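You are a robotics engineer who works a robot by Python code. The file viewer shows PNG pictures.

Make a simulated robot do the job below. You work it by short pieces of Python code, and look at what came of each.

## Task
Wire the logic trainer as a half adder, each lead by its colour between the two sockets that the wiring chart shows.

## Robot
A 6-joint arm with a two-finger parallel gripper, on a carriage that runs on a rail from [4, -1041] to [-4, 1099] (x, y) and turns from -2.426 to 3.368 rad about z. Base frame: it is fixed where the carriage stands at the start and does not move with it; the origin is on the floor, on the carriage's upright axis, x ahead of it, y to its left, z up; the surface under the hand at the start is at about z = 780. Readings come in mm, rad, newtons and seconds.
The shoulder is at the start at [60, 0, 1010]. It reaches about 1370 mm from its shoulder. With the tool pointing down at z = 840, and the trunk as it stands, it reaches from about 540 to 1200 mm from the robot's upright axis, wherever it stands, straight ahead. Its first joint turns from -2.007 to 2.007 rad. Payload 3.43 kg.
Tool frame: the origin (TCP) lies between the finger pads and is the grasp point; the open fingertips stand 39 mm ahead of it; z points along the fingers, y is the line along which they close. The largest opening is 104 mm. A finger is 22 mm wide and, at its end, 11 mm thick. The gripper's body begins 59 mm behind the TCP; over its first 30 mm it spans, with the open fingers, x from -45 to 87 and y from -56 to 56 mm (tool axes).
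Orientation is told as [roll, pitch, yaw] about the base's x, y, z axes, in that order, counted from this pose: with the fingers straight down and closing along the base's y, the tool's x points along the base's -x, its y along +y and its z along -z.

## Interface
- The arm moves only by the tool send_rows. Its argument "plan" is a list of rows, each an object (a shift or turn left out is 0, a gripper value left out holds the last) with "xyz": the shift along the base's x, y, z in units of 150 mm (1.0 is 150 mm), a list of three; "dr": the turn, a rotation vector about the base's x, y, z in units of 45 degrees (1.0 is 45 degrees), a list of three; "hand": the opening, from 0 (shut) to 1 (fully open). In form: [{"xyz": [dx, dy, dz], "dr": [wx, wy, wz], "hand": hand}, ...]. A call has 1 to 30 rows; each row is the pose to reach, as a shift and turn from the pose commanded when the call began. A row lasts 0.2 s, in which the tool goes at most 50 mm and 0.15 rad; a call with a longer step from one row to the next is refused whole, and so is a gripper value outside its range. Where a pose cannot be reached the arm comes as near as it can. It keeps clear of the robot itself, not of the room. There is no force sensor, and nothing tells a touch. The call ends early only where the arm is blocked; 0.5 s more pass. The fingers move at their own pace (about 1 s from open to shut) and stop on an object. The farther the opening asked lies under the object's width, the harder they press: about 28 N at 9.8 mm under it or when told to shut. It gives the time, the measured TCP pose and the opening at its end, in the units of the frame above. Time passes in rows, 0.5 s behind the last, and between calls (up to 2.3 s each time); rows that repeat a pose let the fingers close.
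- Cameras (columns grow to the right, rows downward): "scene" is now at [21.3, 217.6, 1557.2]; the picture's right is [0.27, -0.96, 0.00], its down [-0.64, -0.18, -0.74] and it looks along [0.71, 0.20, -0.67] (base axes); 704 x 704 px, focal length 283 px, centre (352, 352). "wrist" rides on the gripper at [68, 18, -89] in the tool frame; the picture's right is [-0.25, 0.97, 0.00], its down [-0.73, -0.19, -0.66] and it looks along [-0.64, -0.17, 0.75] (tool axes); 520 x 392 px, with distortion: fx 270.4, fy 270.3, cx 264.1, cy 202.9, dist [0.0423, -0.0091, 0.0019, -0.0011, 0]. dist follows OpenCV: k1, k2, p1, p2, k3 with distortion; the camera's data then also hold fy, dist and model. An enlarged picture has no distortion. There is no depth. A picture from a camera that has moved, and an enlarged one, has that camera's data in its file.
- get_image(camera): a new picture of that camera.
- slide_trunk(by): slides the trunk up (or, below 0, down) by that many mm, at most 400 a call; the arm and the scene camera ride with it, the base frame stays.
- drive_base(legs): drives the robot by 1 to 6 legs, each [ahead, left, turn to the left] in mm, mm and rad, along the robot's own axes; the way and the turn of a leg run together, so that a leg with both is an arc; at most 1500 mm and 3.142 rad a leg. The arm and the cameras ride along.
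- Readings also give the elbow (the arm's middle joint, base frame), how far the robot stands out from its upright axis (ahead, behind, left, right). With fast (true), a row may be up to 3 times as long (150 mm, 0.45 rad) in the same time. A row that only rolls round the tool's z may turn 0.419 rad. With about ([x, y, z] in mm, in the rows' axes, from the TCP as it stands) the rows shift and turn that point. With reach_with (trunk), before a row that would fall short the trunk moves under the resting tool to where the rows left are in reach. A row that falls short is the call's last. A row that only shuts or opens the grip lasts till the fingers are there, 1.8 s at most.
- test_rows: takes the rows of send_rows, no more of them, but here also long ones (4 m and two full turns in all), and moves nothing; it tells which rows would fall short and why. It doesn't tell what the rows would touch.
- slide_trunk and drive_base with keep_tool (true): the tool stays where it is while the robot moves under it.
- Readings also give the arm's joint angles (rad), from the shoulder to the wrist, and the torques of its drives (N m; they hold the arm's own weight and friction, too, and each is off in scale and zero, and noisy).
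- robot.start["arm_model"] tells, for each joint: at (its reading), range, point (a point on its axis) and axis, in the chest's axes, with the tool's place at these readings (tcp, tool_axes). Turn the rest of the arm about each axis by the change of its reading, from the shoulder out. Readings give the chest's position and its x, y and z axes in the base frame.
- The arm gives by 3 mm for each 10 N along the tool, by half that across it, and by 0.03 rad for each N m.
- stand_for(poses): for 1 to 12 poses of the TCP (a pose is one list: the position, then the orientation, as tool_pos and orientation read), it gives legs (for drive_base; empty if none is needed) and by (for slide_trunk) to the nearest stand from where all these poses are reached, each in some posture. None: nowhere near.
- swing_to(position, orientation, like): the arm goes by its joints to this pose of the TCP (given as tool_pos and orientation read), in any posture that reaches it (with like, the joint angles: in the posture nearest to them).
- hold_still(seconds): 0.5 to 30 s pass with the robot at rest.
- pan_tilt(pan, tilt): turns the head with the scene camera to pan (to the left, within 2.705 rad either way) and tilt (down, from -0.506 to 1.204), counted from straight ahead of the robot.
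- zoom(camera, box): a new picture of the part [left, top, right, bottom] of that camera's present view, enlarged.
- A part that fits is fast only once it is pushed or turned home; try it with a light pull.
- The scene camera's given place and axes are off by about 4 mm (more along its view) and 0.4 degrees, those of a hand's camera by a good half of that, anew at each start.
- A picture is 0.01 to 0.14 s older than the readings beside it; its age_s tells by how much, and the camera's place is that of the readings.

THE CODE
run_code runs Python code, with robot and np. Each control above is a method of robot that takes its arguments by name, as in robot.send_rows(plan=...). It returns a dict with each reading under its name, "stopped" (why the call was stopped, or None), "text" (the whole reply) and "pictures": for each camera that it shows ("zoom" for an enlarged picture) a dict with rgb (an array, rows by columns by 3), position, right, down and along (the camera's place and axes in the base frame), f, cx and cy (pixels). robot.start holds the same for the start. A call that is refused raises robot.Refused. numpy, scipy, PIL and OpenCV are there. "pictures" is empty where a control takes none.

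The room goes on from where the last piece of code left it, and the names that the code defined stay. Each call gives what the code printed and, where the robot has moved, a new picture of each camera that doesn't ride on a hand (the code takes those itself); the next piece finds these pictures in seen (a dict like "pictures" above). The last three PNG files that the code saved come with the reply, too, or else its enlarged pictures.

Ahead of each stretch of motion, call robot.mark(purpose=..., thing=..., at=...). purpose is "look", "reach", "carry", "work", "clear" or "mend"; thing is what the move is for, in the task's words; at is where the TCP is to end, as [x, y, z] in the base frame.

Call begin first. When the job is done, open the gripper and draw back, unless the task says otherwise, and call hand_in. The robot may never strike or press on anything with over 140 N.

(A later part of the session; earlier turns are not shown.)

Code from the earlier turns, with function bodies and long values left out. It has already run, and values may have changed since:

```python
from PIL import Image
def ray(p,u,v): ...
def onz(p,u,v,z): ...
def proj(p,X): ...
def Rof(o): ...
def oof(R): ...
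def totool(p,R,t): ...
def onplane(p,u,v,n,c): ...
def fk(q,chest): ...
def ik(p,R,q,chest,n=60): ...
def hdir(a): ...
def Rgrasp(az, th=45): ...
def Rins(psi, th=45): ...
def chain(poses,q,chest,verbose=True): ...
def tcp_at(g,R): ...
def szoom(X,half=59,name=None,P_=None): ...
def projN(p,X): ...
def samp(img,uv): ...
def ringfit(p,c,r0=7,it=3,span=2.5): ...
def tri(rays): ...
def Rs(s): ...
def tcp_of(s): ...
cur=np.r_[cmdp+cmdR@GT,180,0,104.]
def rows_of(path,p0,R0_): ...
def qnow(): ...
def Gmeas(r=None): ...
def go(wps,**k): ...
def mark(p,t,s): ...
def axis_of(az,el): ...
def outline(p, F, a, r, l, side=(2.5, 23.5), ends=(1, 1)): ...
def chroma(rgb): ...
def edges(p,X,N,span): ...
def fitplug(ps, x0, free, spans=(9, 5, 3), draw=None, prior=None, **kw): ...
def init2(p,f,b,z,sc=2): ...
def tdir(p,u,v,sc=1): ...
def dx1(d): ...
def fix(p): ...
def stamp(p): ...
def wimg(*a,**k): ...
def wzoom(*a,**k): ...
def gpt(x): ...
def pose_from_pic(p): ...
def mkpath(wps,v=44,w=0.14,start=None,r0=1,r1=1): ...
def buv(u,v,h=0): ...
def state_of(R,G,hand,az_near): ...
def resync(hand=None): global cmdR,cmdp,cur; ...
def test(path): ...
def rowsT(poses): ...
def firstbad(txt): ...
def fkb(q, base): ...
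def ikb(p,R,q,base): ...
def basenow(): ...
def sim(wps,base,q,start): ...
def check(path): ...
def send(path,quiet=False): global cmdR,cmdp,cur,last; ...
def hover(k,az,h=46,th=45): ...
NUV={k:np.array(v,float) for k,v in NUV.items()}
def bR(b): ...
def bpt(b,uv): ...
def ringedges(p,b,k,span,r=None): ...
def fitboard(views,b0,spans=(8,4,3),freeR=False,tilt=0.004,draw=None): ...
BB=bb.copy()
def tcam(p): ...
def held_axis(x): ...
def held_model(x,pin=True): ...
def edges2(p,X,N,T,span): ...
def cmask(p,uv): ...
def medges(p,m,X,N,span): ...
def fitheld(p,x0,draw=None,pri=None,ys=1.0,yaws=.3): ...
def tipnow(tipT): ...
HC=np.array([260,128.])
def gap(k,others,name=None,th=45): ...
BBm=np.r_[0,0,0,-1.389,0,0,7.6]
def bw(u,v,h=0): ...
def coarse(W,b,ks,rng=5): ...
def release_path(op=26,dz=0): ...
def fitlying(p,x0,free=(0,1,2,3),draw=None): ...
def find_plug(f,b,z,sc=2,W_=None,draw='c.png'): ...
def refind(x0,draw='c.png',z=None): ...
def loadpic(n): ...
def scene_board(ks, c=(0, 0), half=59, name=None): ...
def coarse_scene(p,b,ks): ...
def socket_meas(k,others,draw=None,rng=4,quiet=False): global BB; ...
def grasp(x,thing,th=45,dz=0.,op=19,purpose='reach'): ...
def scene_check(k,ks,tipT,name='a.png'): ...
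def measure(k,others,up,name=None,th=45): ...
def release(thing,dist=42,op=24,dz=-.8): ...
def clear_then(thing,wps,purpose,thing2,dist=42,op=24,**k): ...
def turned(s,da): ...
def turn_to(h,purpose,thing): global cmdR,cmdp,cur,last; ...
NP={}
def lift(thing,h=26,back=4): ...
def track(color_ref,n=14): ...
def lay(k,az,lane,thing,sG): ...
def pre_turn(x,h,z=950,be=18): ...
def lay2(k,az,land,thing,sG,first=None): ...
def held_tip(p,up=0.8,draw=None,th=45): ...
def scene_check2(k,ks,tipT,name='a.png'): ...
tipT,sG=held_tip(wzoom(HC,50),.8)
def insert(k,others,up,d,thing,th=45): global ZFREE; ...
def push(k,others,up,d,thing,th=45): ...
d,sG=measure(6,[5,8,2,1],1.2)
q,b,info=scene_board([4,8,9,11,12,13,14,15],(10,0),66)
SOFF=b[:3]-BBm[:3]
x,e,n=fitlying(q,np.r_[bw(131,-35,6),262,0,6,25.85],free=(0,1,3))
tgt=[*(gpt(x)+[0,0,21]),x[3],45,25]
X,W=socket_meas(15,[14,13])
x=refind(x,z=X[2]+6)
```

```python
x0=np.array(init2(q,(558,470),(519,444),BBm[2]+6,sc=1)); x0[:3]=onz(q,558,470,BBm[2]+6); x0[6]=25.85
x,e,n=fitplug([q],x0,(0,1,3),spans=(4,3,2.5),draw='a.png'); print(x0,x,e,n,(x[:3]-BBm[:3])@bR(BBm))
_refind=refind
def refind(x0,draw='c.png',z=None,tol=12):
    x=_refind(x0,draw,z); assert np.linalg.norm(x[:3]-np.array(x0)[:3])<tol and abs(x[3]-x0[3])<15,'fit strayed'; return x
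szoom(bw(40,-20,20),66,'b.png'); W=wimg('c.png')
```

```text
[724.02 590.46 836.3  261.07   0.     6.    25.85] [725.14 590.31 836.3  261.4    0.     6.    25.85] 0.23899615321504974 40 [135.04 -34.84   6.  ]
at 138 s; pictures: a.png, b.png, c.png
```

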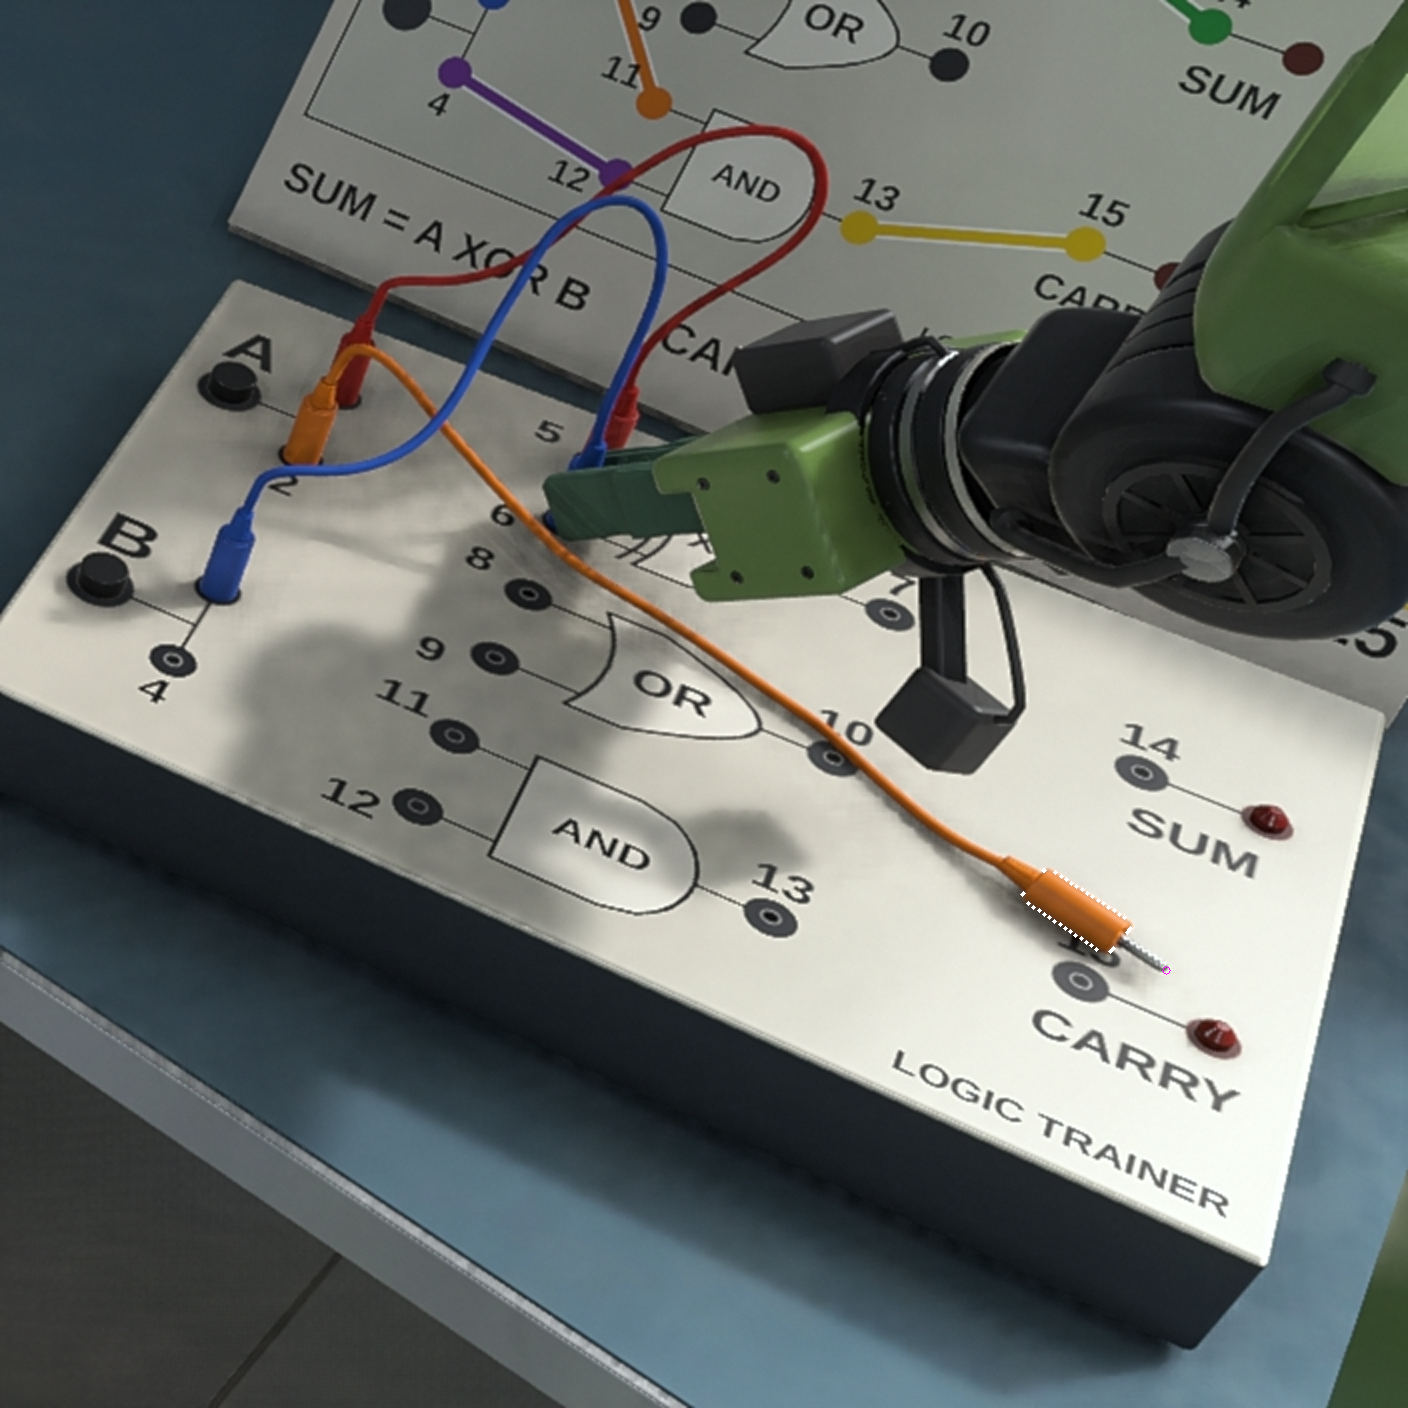

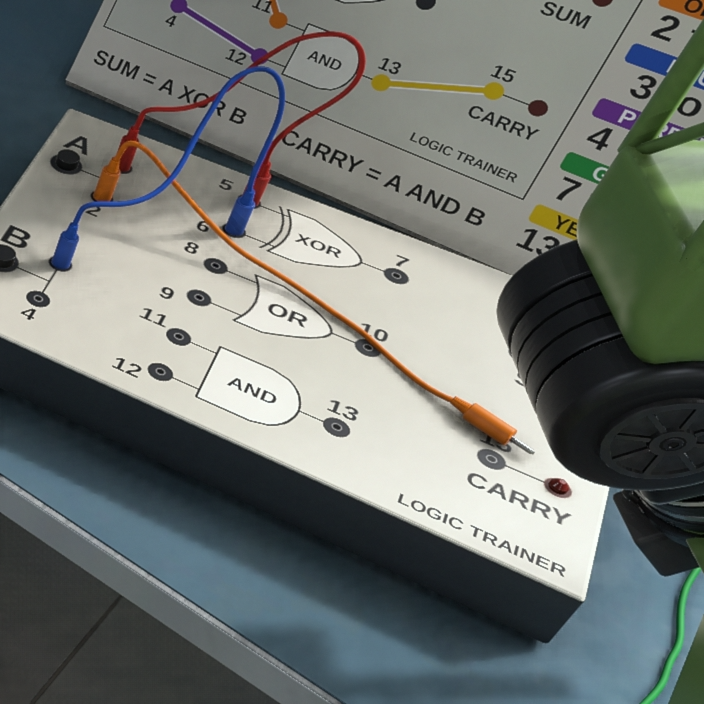

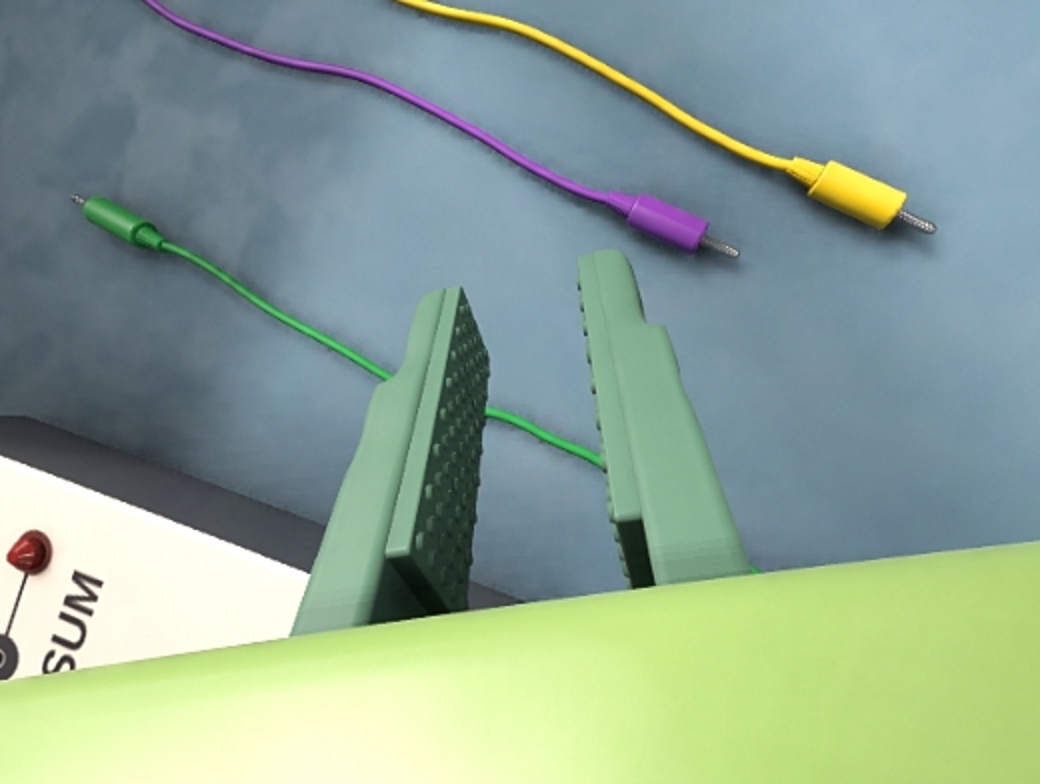

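```python
NP['yellow']=np.array(init2(W,(897,212),(818,179),785.5)); print(NP['yellow'],init2(W,(704,238),(634,210),785.5),NP['purple'])
NP['greenfar']=np.array(init2(W,(88,205),(140,234),785.5)); print(NP['greenfar'])
x[:3]-=[1.5,-1.5,1]
tgt=[*(gpt(x)+[0,0,21]),x[3],45,25]
path=mkpath([[*(gpt(x)+[-8,-40,36]),270,45,25],tgt],v=38,r0=1,r1=2); print(check(path)); mark('mend','orange lead',tgt); send(path)
X,W=socket_meas(15,[14,13]); x=refind(x,z=X[2]+6); W=wimg('a.png'); szoom(bw(0,0,40),66,'b.png');
```

```text
[618.1  351.44 785.5  178.24   0.     6.    26.  ] [np.float64(669.1474922456458), np.float64(383.0313044289604), np.float64(785.5), np.float64(181.46578937848219), 0, 6.0, 26.0] [671.86 380.98 786.3  181.     0.     6.    26.  ]
[905.61 474.48 785.5  358.92   0.     6.    26.  ]
{'n': 8, 'margin': array([1.7 , 1.06, 0.22, 1.03, 0.94, 2.6 ]), 'q1': (np.float64(0.08), np.float64(0.25)), 'q6': np.float64(0.77), 'step': array([0.04, 0.03, 0.09, 0.23, 0.08, 0.1 ])}
t 140.5 rows 8 G [730.49 611.39 858.36] err [ 3.78 -0.69  2.06] rot [ 1.38 -0.21 -1.65] open 24.8 tq [-2.82, -68.11, -1.17, -9.47, 0.09, 0.71, 0.14]
socket 15 [704.05 593.41 829.17] dev [0.48 0.56 0.93] tilt [0.81 0.83] r 7.62 {15: (18, 0.34), 14: (47, 0.32), 13: (47, 0.57)}
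plug [721.77 591.36 835.17 260.78   0.     5.92  25.85] res 0.10 n 40 uv [133.4  -37.97   4.87]
at 140 s; pictures: scene, c.png, a.png, b.png
```

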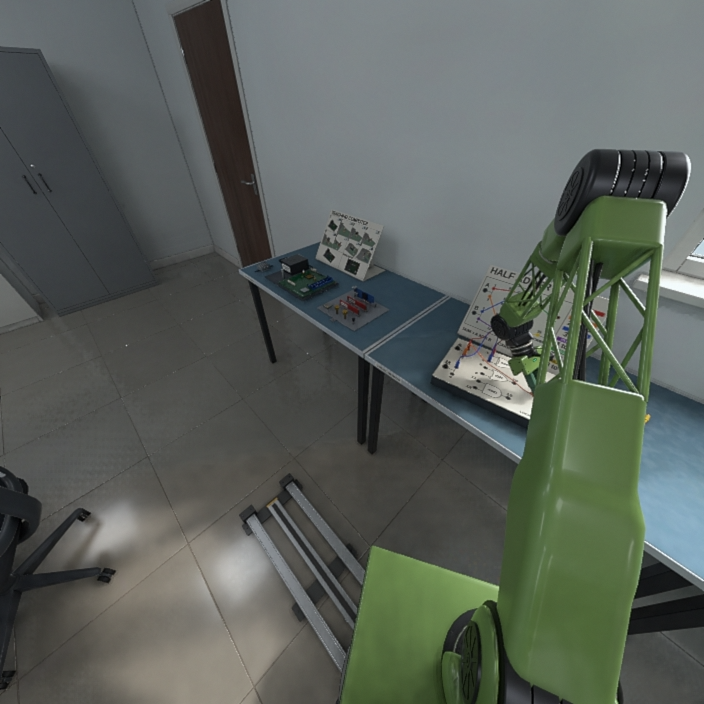

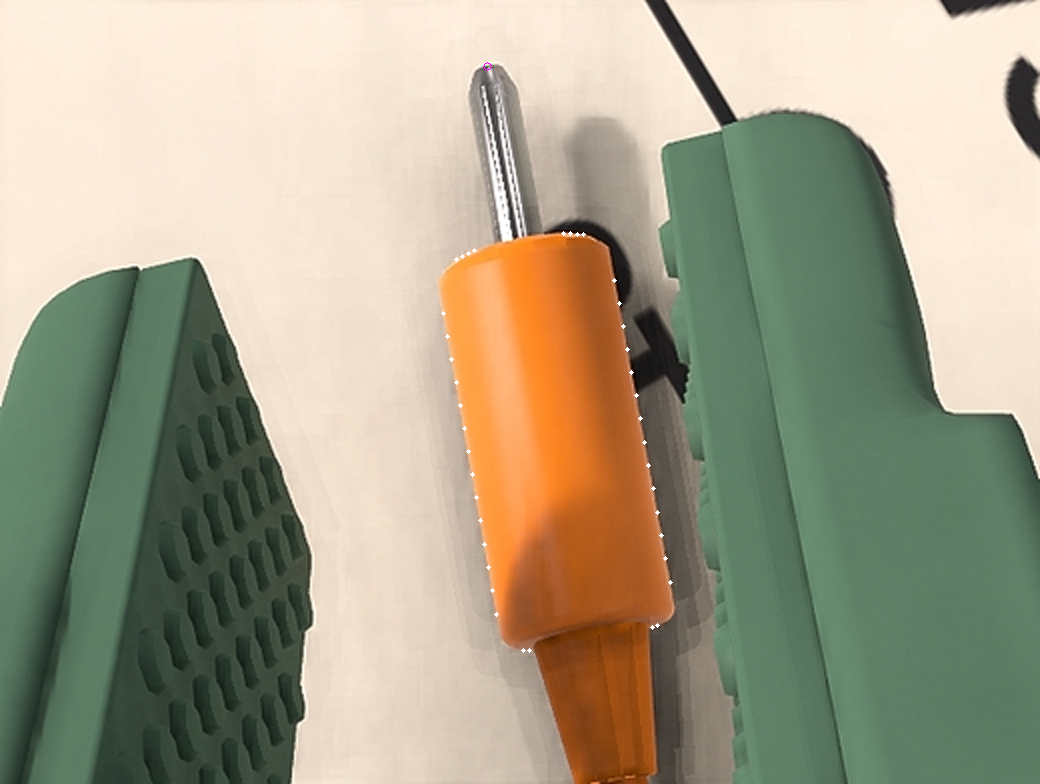

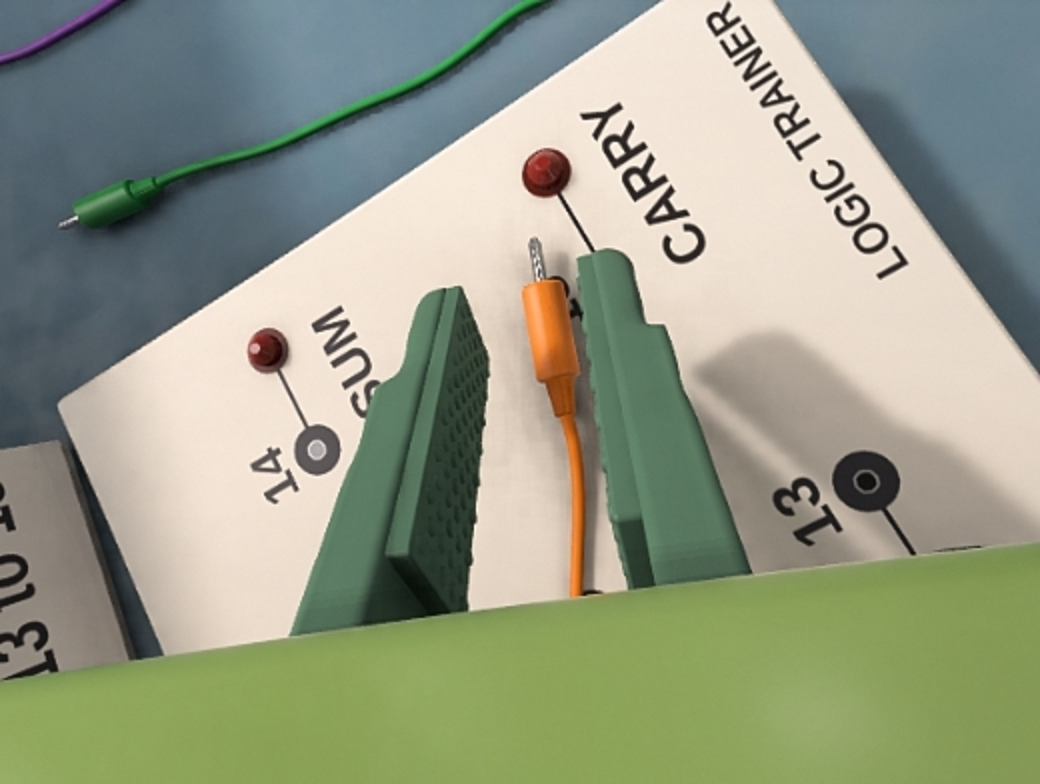

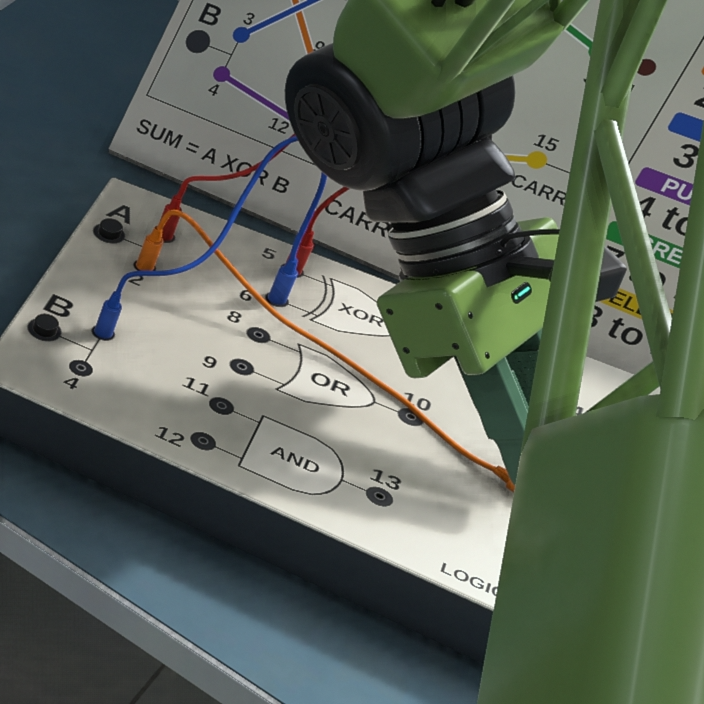

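```python
grasp(x,'orange lead',dz=-1.6)
X,W=socket_meas(14,[13,15]); up=X[2]+6-cur[2]; print('up',up)
tipT,sG=lift('orange lead')
wps=[[*bw(45,-50,90),258,0,0],[*bw(-38,-62,78),255,-39,0],[*(bw(-50,-62,sG+14+4.5)-[1.5,-1.5,1]),254,-45,0]]
path=mkpath(wps,v=34,w=.12,r0=2,r1=3); print(check(path))
mark('carry','orange lead',wps[-1]); send(path)
d,sG=measure(11,[12,9,8,4,3],1.1,'b.png'); szoom(bw(-60,0,40),56,'c.png'); tipT,sG=held_tip(wzoom(HC,50),1.1); scene_check2(11,[11,12,4],tipT)
```

```text
t 142.3 rows 5 G [726.86 611.01 835.66] err [ 1.81 -0.58  2.09] rot [ 1.83  2.57 -0.77] open 11.9 tq [-4.43, -66.69, -0.58, -8.31, 0.35, 0.88, -0.12]
socket 14 [803.04 610.74 828.44] dev [-0.85 -0.09  0.23] tilt [ 2.99 -0.17] r 7.59 {14: (47, 0.32), 13: (47, 0.46), 15: (36, 0.55)}
up 0.8717792704846943
t 143.4 rows 3 G [727.14 614.71 860.46] err [ 1.45 -0.83  0.89] rot [ 2.05  3.97 -0.19] open 11.9 tq [-6.67, -67.6, -0.26, -10.31, 0.17, 0.94, -0.02]
  held: s 20.79 y -0.01 yaw -0.38 tip y -0.10 {0: (12, 0.12), 1: (3, 0.94), 2: (8, -0.05), 3: (8, 0.02), 4: (8, 0.03)}
{'n': 17, 'margin': array([ 1.72,  0.92,  0.27,  0.79,  0.96, -0.03]), 'q1': (np.float64(0.08), np.float64(0.23)), 'q6': np.float64(0.34), 'step': array([0.02, 0.04, 0.03, 0.41, 0.11, 0.39])}
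Traceback (most recent call last):
  File "code65", line 7, in <module>
    mark('carry','orange lead',wps[-1]); send(path)
                                         ~~~~^^^^^^
  File "code21", line 12, in send
    path=np.array(path,float); c=check(path); assert c['margin'].min()>0.02 and max(np.abs(c['q1']))<.365,c
                                                     ^^^^^^^^^^^^^^^^^^^^^^^^^^^^^^^^^^^^^^^^^^^^^^^^^^^^
AssertionError: {'n': 17, 'margin': array([ 1.72,  0.92,  0.27,  0.79,  0.96, -0.03]), 'q1': (np.float64(0.08), np.float64(0.23)), 'q6': np.float64(0.34), 'step': array([0.02, 0.04, 0.03, 0.41, 0.11, 0.39])}
at 143 s; pictures: scene, a.png
```

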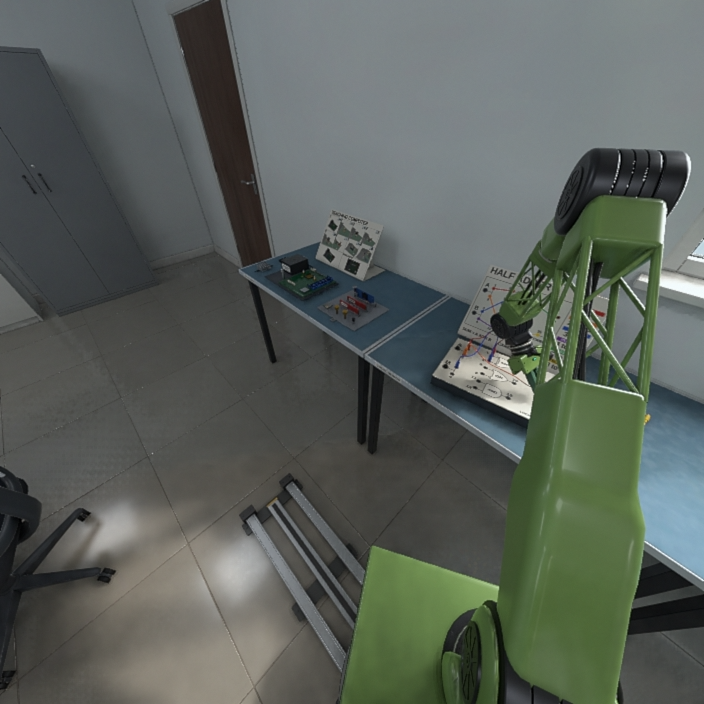

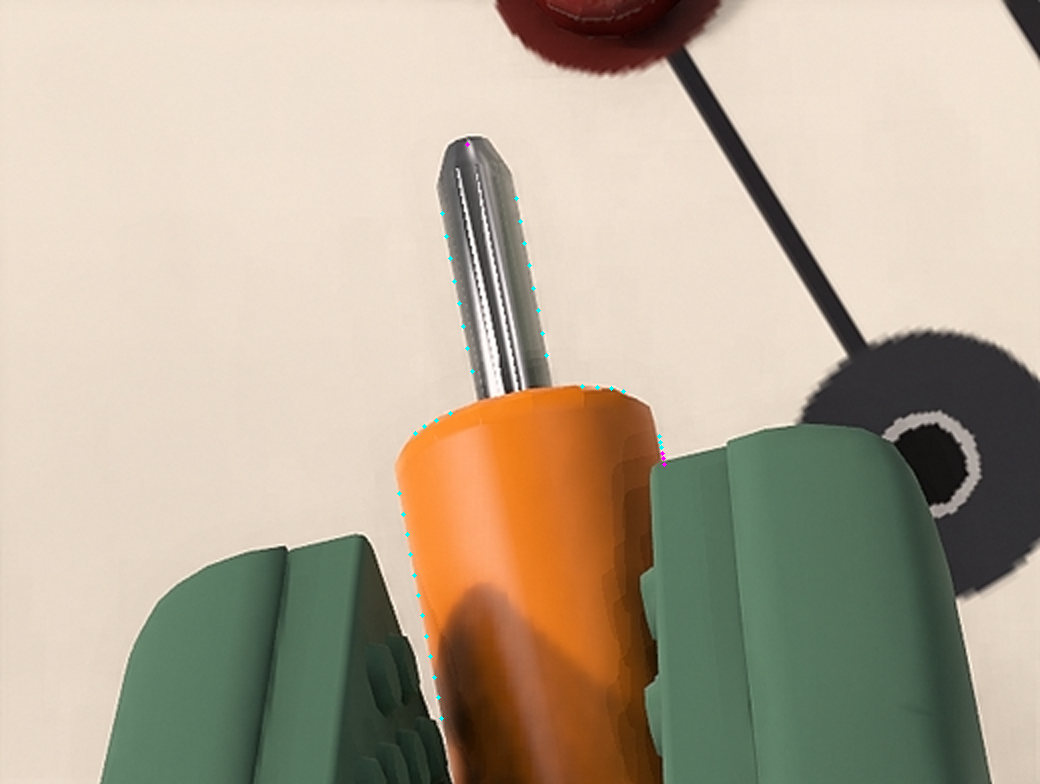

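```python
for k in (11,12):
  for az in (240,254,270,285,300):
    u,v=NUV[k]
    wps=[[*bw(45,-50,90),(az+260)/2,0,0],[*bw(u+12,v,78),az,-39,0],[*bw(u,v,39),az,-45,0],[*bw(u,v,17),az,-45,0]]
    c=check(mkpath(wps,v=34,w=.12)); print(k,az,c['margin'],c['q1'],c['q6'])
```

```text
11 240 [ 1.76  0.91  0.2   0.42  0.97 -0.14] (np.float64(0.08), np.float64(0.19)) 0.26
11 254 [ 1.72  0.92  0.27  0.76  0.98 -0.07] (np.float64(0.08), np.float64(0.23)) 0.33
11 270 [1.69 0.93 0.36 1.16 0.98 0.05] (np.float64(0.08), np.float64(0.27)) 0.39
11 285 [1.68 0.93 0.46 1.51 0.99 0.16] (np.float64(0.08), np.float64(0.27)) 0.44
11 300 [1.69 0.94 0.5  1.8  0.99 0.23] (np.float64(0.08), np.float64(0.27)) 0.46
12 240 [ 1.76  0.9   0.12  0.37  0.97 -0.21] (np.float64(0.08), np.float64(0.19)) 0.25
12 254 [ 1.73  0.91  0.19  0.7   0.98 -0.16] (np.float64(0.08), np.float64(0.23)) 0.31
12 270 [ 1.69  0.92  0.28  1.09  0.98 -0.04] (np.float64(0.08), np.float64(0.26)) 0.38
12 285 [1.68 0.93 0.38 1.44 0.98 0.07] (np.float64(0.08), np.float64(0.27)) 0.43
12 300 [1.69 0.93 0.47 1.75 0.98 0.16] (np.float64(0.08), np.float64(0.26)) 0.45
at 143 s; pictures: none, as the robot has not moved
```

```python
wps=[[*bw(45,-50,90),272,0,0],[*bw(-38,-62,78),283,-39,0],[*(bw(-50,-62,sG+14+4.5)-[1.5,-1.5,1]),284,-45,0]]
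path=mkpath(wps,v=34,w=.12,r0=2,r1=3); print(check(path))
mark('carry','orange lead',wps[-1]); send(path)
d,sG=measure(11,[12,9,8,4,3],1.1,'b.png'); szoom(bw(-60,0,40),56,'c.png'); tipT,sG=held_tip(wzoom(HC,50),1.1); scene_check2(11,[11,12,4],tipT)
```

```text
{'n': 17, 'margin': array([1.68, 0.93, 0.45, 1.51, 0.97, 0.2 ]), 'q1': (np.float64(0.08), np.float64(0.27)), 'q6': np.float64(0.43), 'step': array([0.02, 0.05, 0.03, 0.27, 0.1 , 0.3 ])}
t 147.2 rows 17 G [664.84 767.82 868.34] err [ 1.37 -1.07 -0.25] rot [3.67 0.19 1.15] open 11.9 tq [-2.21, -65.76, 0.76, -8.05, 0.88, 1.02, 0.08]
socket 11 [662.65 767.87 829.62] dev [-0.96 -0.59 -0.93] tilt [-1.81  1.89] r 7.60 {11: (47, 0.22), 12: (47, 0.29), 9: (47, 0.22), 8: (47, 0.18), 4: (21, 0.13), 3: (3, 0.02)}
  held: s 20.53 y 0.30 yaw 0.36 tip y 0.38 {0: (12, -0.0), 1: (2, 0.97), 2: (8, -0.01), 3: (8, 0.06), 4: (8, -0.05)}
  lateral [-0.71  0.01] depth in -4.44
  held: s 20.52 y 0.30 yaw 0.36 tip y 0.38 {0: (12, -0.01), 1: (2, 0.98), 2: (8, -0.01), 3: (8, 0.06), 4: (8, -0.06)}
at 147 s; pictures: scene, b.png, c.png, a.png
```

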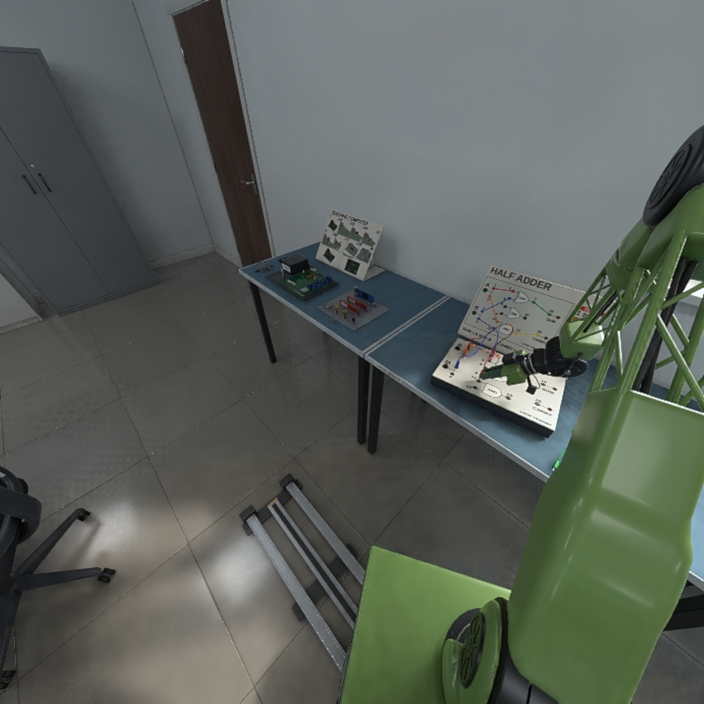

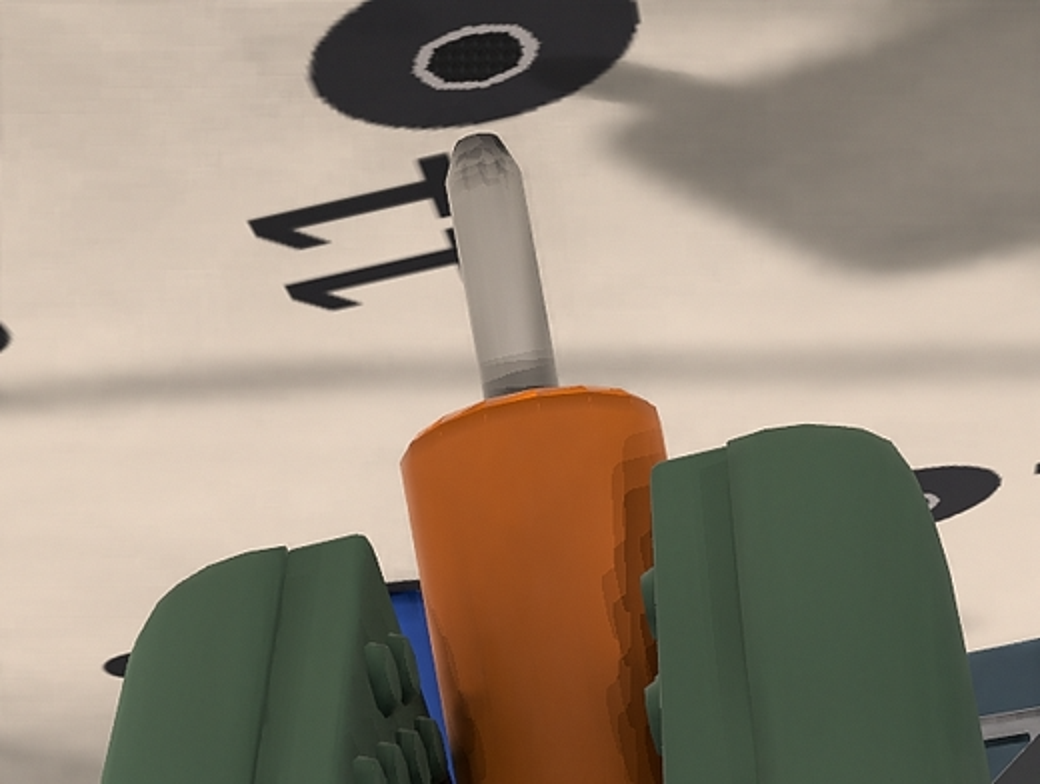

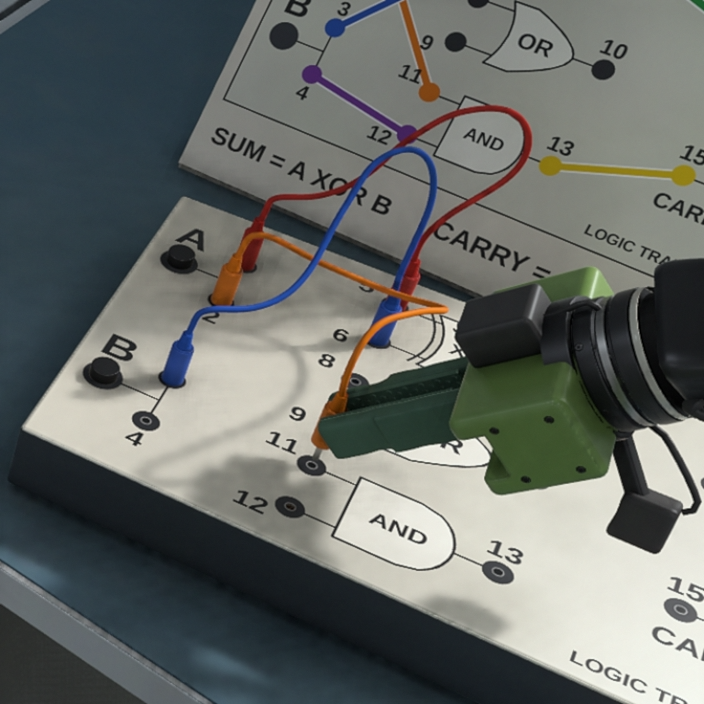

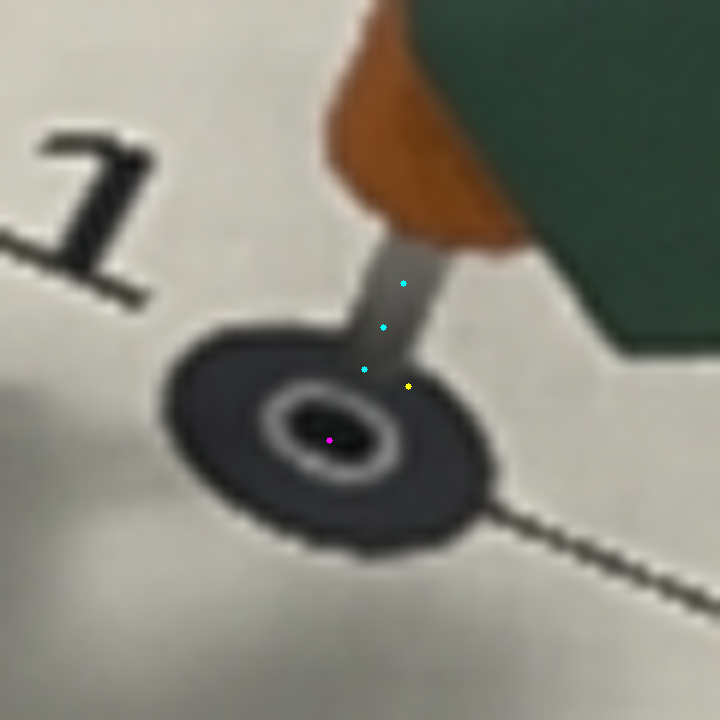

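```python
d,sG=measure(11,[12,9,8],1.2)
insert(11,[12,9,8],1.2,d,'orange lead')
```

```text
socket 11 [662.64 767.88 829.62] dev [-0.97 -0.57 -0.93] tilt [-1.64  1.77] r 7.60 {11: (47, 0.24), 12: (47, 0.28), 9: (47, 0.23), 8: (47, 0.22)}
  held: s 20.49 y 0.31 yaw 0.34 tip y 0.40 {0: (12, -0.03), 1: (2, 1.0), 2: (8, 0.02), 3: (8, 0.06), 4: (8, -0.06)}
  lateral [-0.73  0.13] depth in -4.48
t 148.1 rows 3 G [665.28 767.13 863.84] err [ 2.54 -1.89  3.43] rot [ 4.01 -1.18 -0.27] open 11.9 tq [-4.29, -61.53, -0.26, -5.09, 0.51, 0.88, -0.16]
socket 11 [662.75 767.98 827.88] dev [ 0.31 -1.3   1.02] tilt [-2.2   1.83] r 7.60 {11: (43, 0.2), 12: (47, 0.31), 9: (47, 0.29), 8: (47, 0.2)}
  held: s 20.61 y 0.27 yaw 0.20 tip y 0.32 {0: (12, 0.18), 1: (3, 1.09), 2: (8, -0.12), 3: (8, 0.07), 4: (8, 0.11)}
  lateral [-0.01  0.06] depth in 2.09
t 149.0 rows 4 G [664.86 768.41 851.02] err [ 2.12 -0.61  5.67] rot [13.71  1.26 -0.28] open 11.9 tq [-3.8, -52.35, -0.13, -4.31, -0.21, -1.58, 0.1]
socket 11 [662.73 768.35 824.47] dev [-0.13  0.35 -0.16] tilt [-0.84  2.46] r 7.61 {11: (33, 0.21), 12: (47, 0.19), 9: (47, 0.13), 8: (47, 0.16)}
  held: s 20.52 y 0.23 yaw -0.04 tip y 0.22 {0: (12, 0.05), 1: (3, 0.67), 2: (8, -0.01), 3: (2, 0.61)}
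  lateral [-0.05  0.08] depth in 13.66
overtravel 5.1
t 149.6 rows 1 G [664.84 768.71 851.12] err [ 2.1  -0.31 -0.67] rot [2.35 1.31 0.57] open 11.9 tq [-6.71, -67.68, -0.56, -7.41, 0.93, 1.81, -0.17]
socket 11 [662.74 768.04 830.87] dev [-0.13  0.34 -0.1 ] tilt [-1.23  3.57] r 7.61 {11: (33, 0.23), 12: (47, 0.23), 9: (47, 0.23), 8: (47, 0.18)}
  held: s 20.59 y 0.25 yaw 0.13 tip y 0.28 {0: (12, 0.09), 1: (3, 0.76), 2: (8, -0.09), 3: (2, 0.62)}
  lateral [0.02 0.17] depth in 13.67
at 150 s; pictures: scene, a.png, b.png
```

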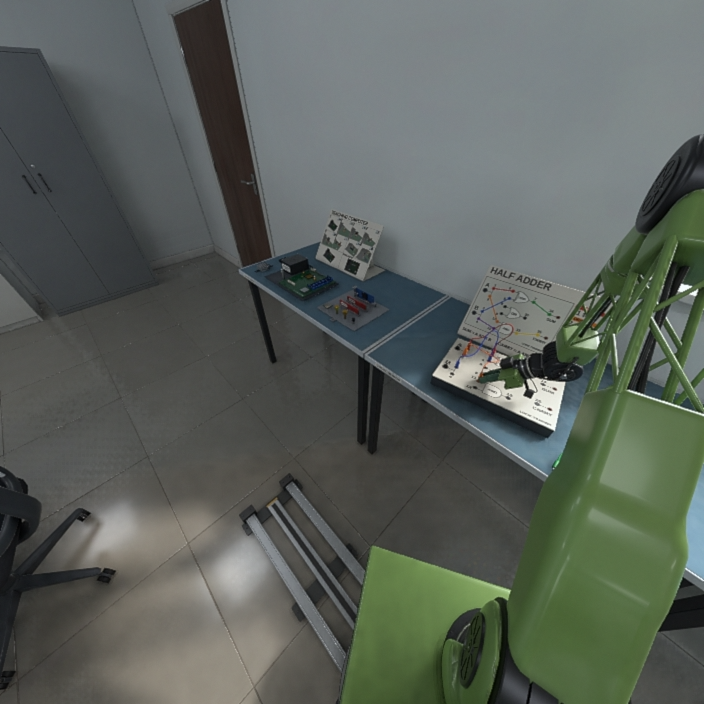

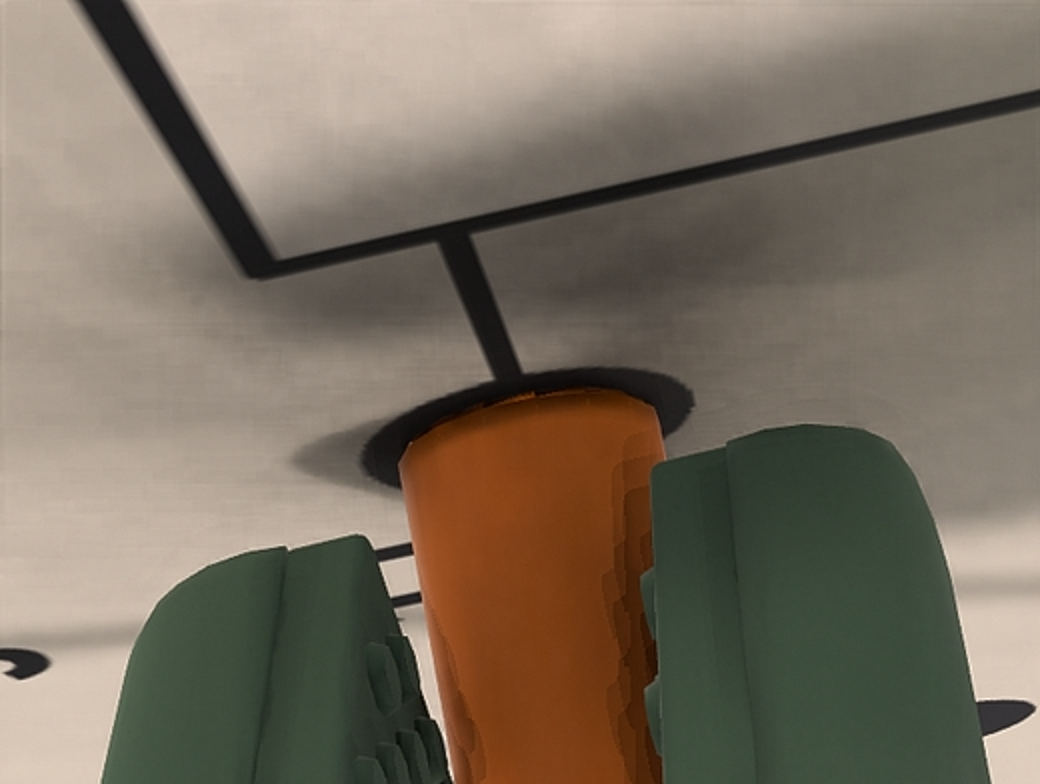

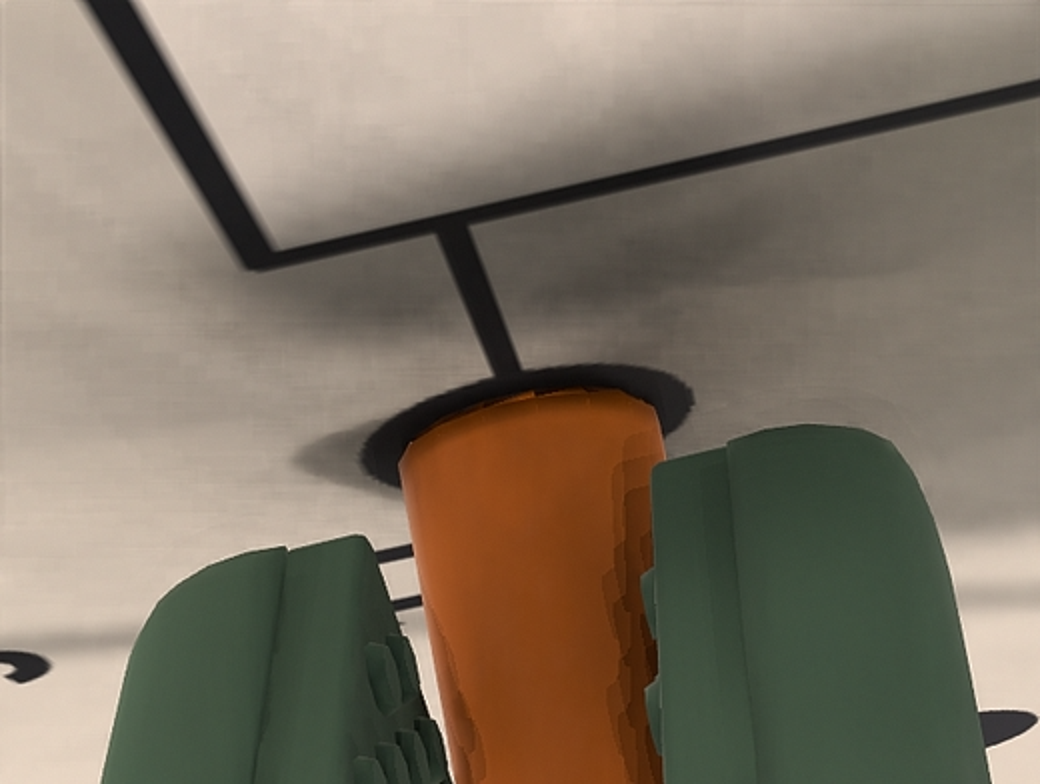

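```python
x=NP['purple'].copy(); x[:3]=[670,383,785.7]; x[3]=181.5; pt_=pre_turn(x,0.27,z=930); print(pt_)
clear_then('orange lead',[[*bw(55,-60,100),250,-12,26],pt_],'clear','',w=.125)
qA,bA,info=scene_board([4,9,12,13,15,14,7],(-30,20),59,'a.png')
turn_to(0.27,'reach','purple lead')
tgt=[*(gpt(x)+[0,0,25]),x[3],45,26]
path=mkpath([[*(gpt(x)+[5,0,70]),x[3],42,26],tgt],r0=1,r1=2); print(check(path)); mark('reach','purple lead',tgt); send(path)
x=refind(x); qB,bB,info=scene_board([4,9,12,13,15,14,7],(-30,20),59,'b.png'); print(info)
```

```text
[695.1  570.27 930.   196.5   18.    26.  ]
{'n': 20, 'margin': array([1.62, 0.89, 0.4 , 1.49, 1.17, 0.16]), 'q1': (np.float64(0.23), np.float64(0.34)), 'q6': np.float64(0.33), 'step': array([0.03, 0.05, 0.02, 0.25, 0.1 , 0.34])}
t 154.4 rows 20 G [696.88 568.92 931.39] err [ 1.78 -1.34  1.39] rot [ 2.03 -6.86  0.1 ] open 26.0 tq [-3.31, -59.45, 0.57, -11.31, 0.44, 0.48, -0.03]
t 155.5 base [  -1.7   399.3     0.27 1009.6 ] G [715.65 382.47 930.   181.41  18.    26.  ] err [ 1.18 -1.19  1.19] rot [ 3.03 -7.09 -0.5 ] open 26.0
{'n': 6, 'margin': array([1.64, 0.99, 0.62, 2.82, 0.83, 2.96]), 'q1': (np.float64(0.3), np.float64(0.31)), 'q6': np.float64(0.9), 'step': array([0.01, 0.08, 0.04, 0.01, 0.12, 0.01])}
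t 157.0 rows 6 G [693.35 383.16 811.94] err [ 2.86 -0.38  1.24] rot [ 3.66 -4.3  -0.71] open 26.0 tq [-4.66, -72.01, -1.2, -7.25, 0.42, 1.12, 0.05]
plug [668.05 382.18 784.83 179.49   0.     6.    26.  ] res 0.10 n 40 uv [ 329.42 -128.62  -45.47]
{4: (48, 0.26), 9: (32, 0.23), 12: (48, 0.25), 13: (48, 0.2), 15: (48, 0.17), 14: (48, 0.17), 7: (48, 0.19)}
at 157 s; pictures: scene, a.png, c.png, b.png
```

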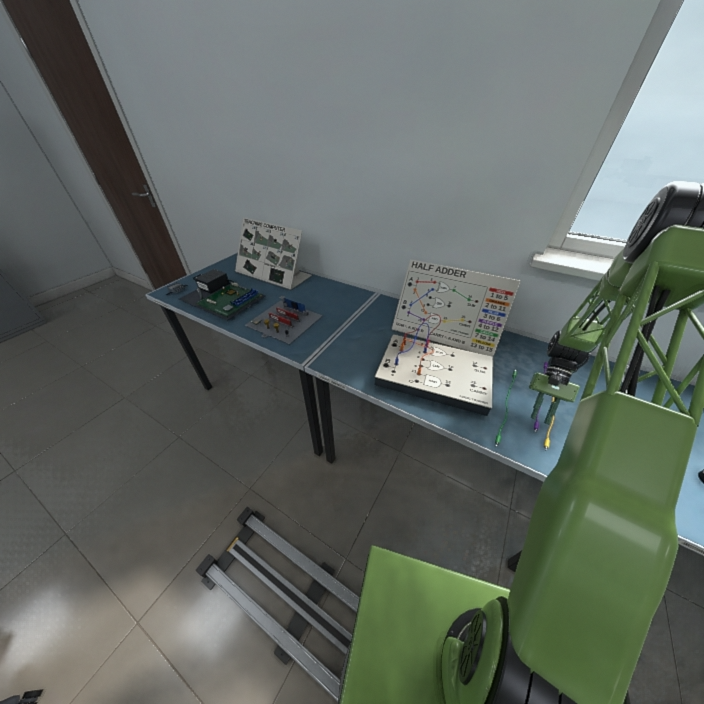

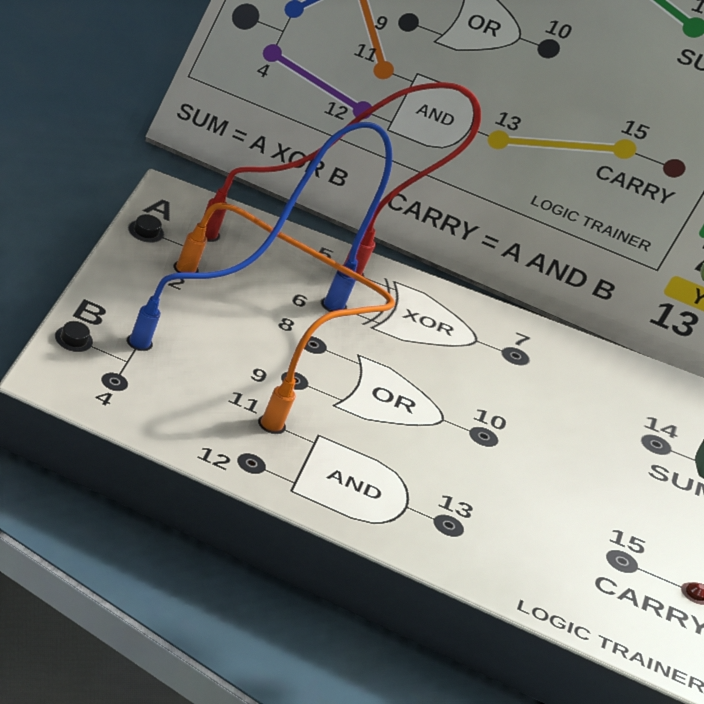

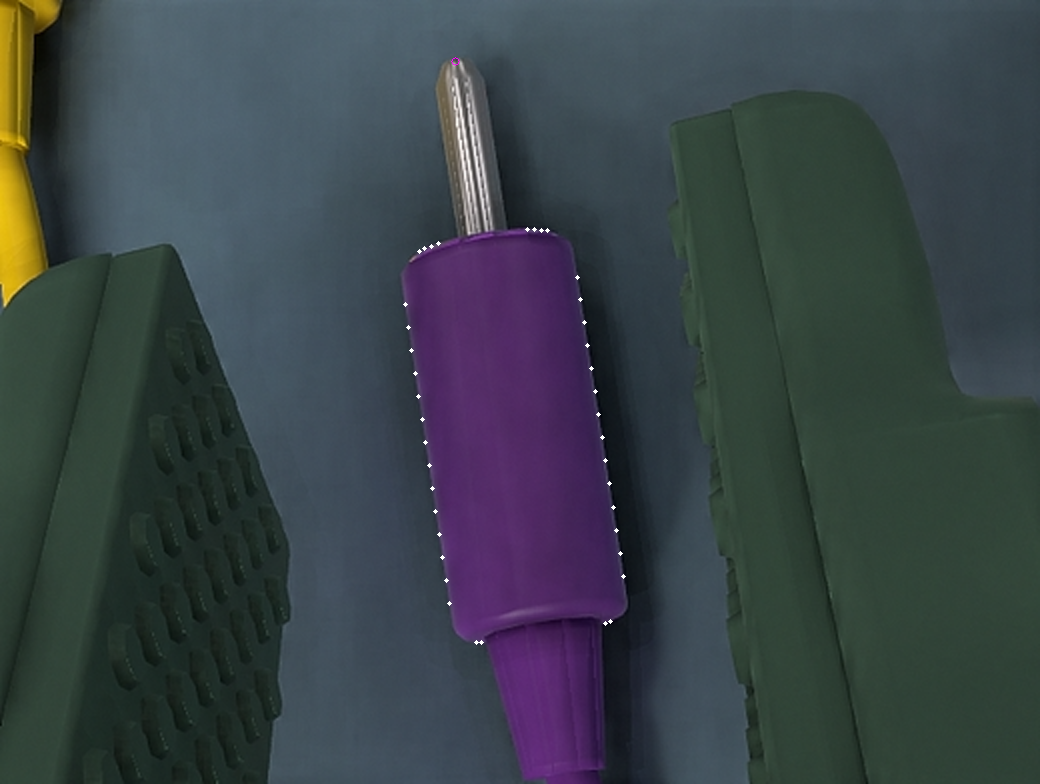

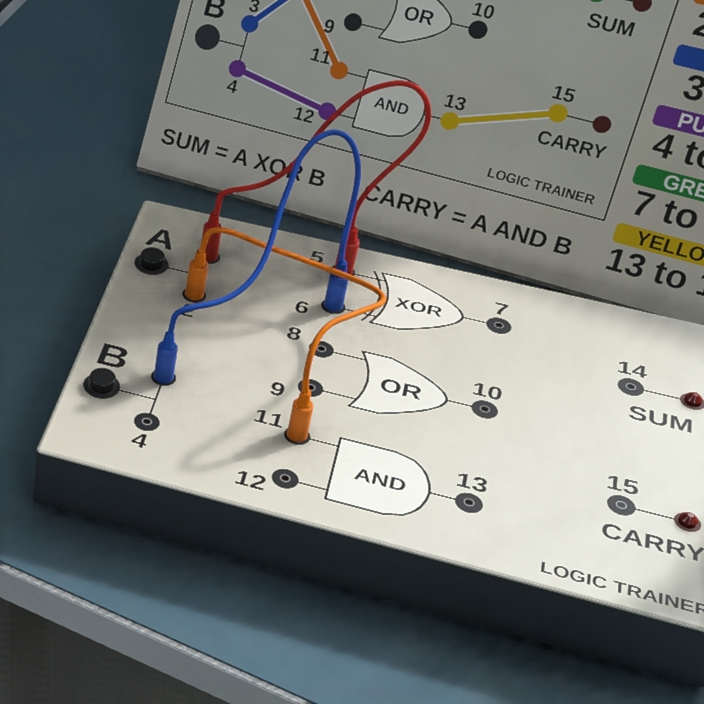

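```python
for nme,a,b in (('orange tip',(390,300),(383,296)),('blue top',(366,124),(336,131)),('red top',(445,85),(405,83)),('red right',(478,120),(428,115)),('orange leg',(318,324),(322,333))):
    X,e=tri([ray(qA,*a),ray(qB,*b)]); print(nme,(X-BBm[:3])@bR(BBm),np.round(e[0],1))
grasp(x,'purple lead',dz=-1.5); tipT,sG=lift('purple lead'); s=cur.copy()
top=turned([720,570,1130,150,-40,0],basenow()[2]-0.53); print(top)
wps=[[*(s[:3]+[20,4,85]),s[3]-5,24,0],[*(top[:3]+[-6,5,-100]),top[3]+20,-6,0],top]
path=mkpath(wps,v=40,w=.12,r0=2,r1=4); print(check(path))
mark('carry','purple lead',top); send(path)
turn_to(0.53,'carry','purple lead')
```

```text
orange tip [-22.31  17.97  50.54] 0.5
blue top [-73.2   89.1  109.25] 1.4
red top [-41.83  87.36 152.38] 3.1
red right [-22.01  55.82 156.39] 0.1
orange leg [-49.67 -37.57  60.26] 0.2
t 158.5 rows 5 G [689.5  380.85 786.66] err [ 0.95 -1.15  3.33] rot [-0.72 -1.39  1.62] open 12.1 tq [-4.98, -68.67, -1.32, -8.69, 1.0, 0.51, -0.05]
t 159.7 rows 3 G [693.14 382.05 811.24] err [0.59 0.09 1.92] rot [ 3.51 -3.43 -1.61] open 12.1 tq [-4.64, -70.57, -2.21, -10.6, 0.7, 1.05, 0.16]
  held: s 19.46 y -0.27 yaw -1.39 tip y -0.61 {0: (12, 0.14), 2: (8, 0.04), 3: (8, -0.01), 4: (6, 0.09)}
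[ 739.49  377.89 1130.    135.04  -40.      0.  ]
{'n': 18, 'margin': array([1.63, 0.65, 0.39, 1.55, 0.86, 0.96]), 'q1': (np.float64(0.14), np.float64(0.32)), 'q6': np.float64(0.4), 'step': array([0.03, 0.06, 0.03, 0.26, 0.08, 0.31])}
t 163.8 rows 18 G [ 741.71  375.9  1131.53] err [ 2.22 -1.99  1.53] rot [ -4.97 -10.39   5.92] open 12.1 tq [-4.56, -41.68, -0.57, -14.21, 0.29, 0.54, -0.24]
t 165.0 base [  -1.8   400.      0.53 1009.6 ] G [ 720.51  568.12 1130.    149.83  -40.      0.  ] err [2.49 0.79 0.06] rot [ -4.47 -12.28   5.52] open 12.1
at 165 s; pictures: scene, a.png
```

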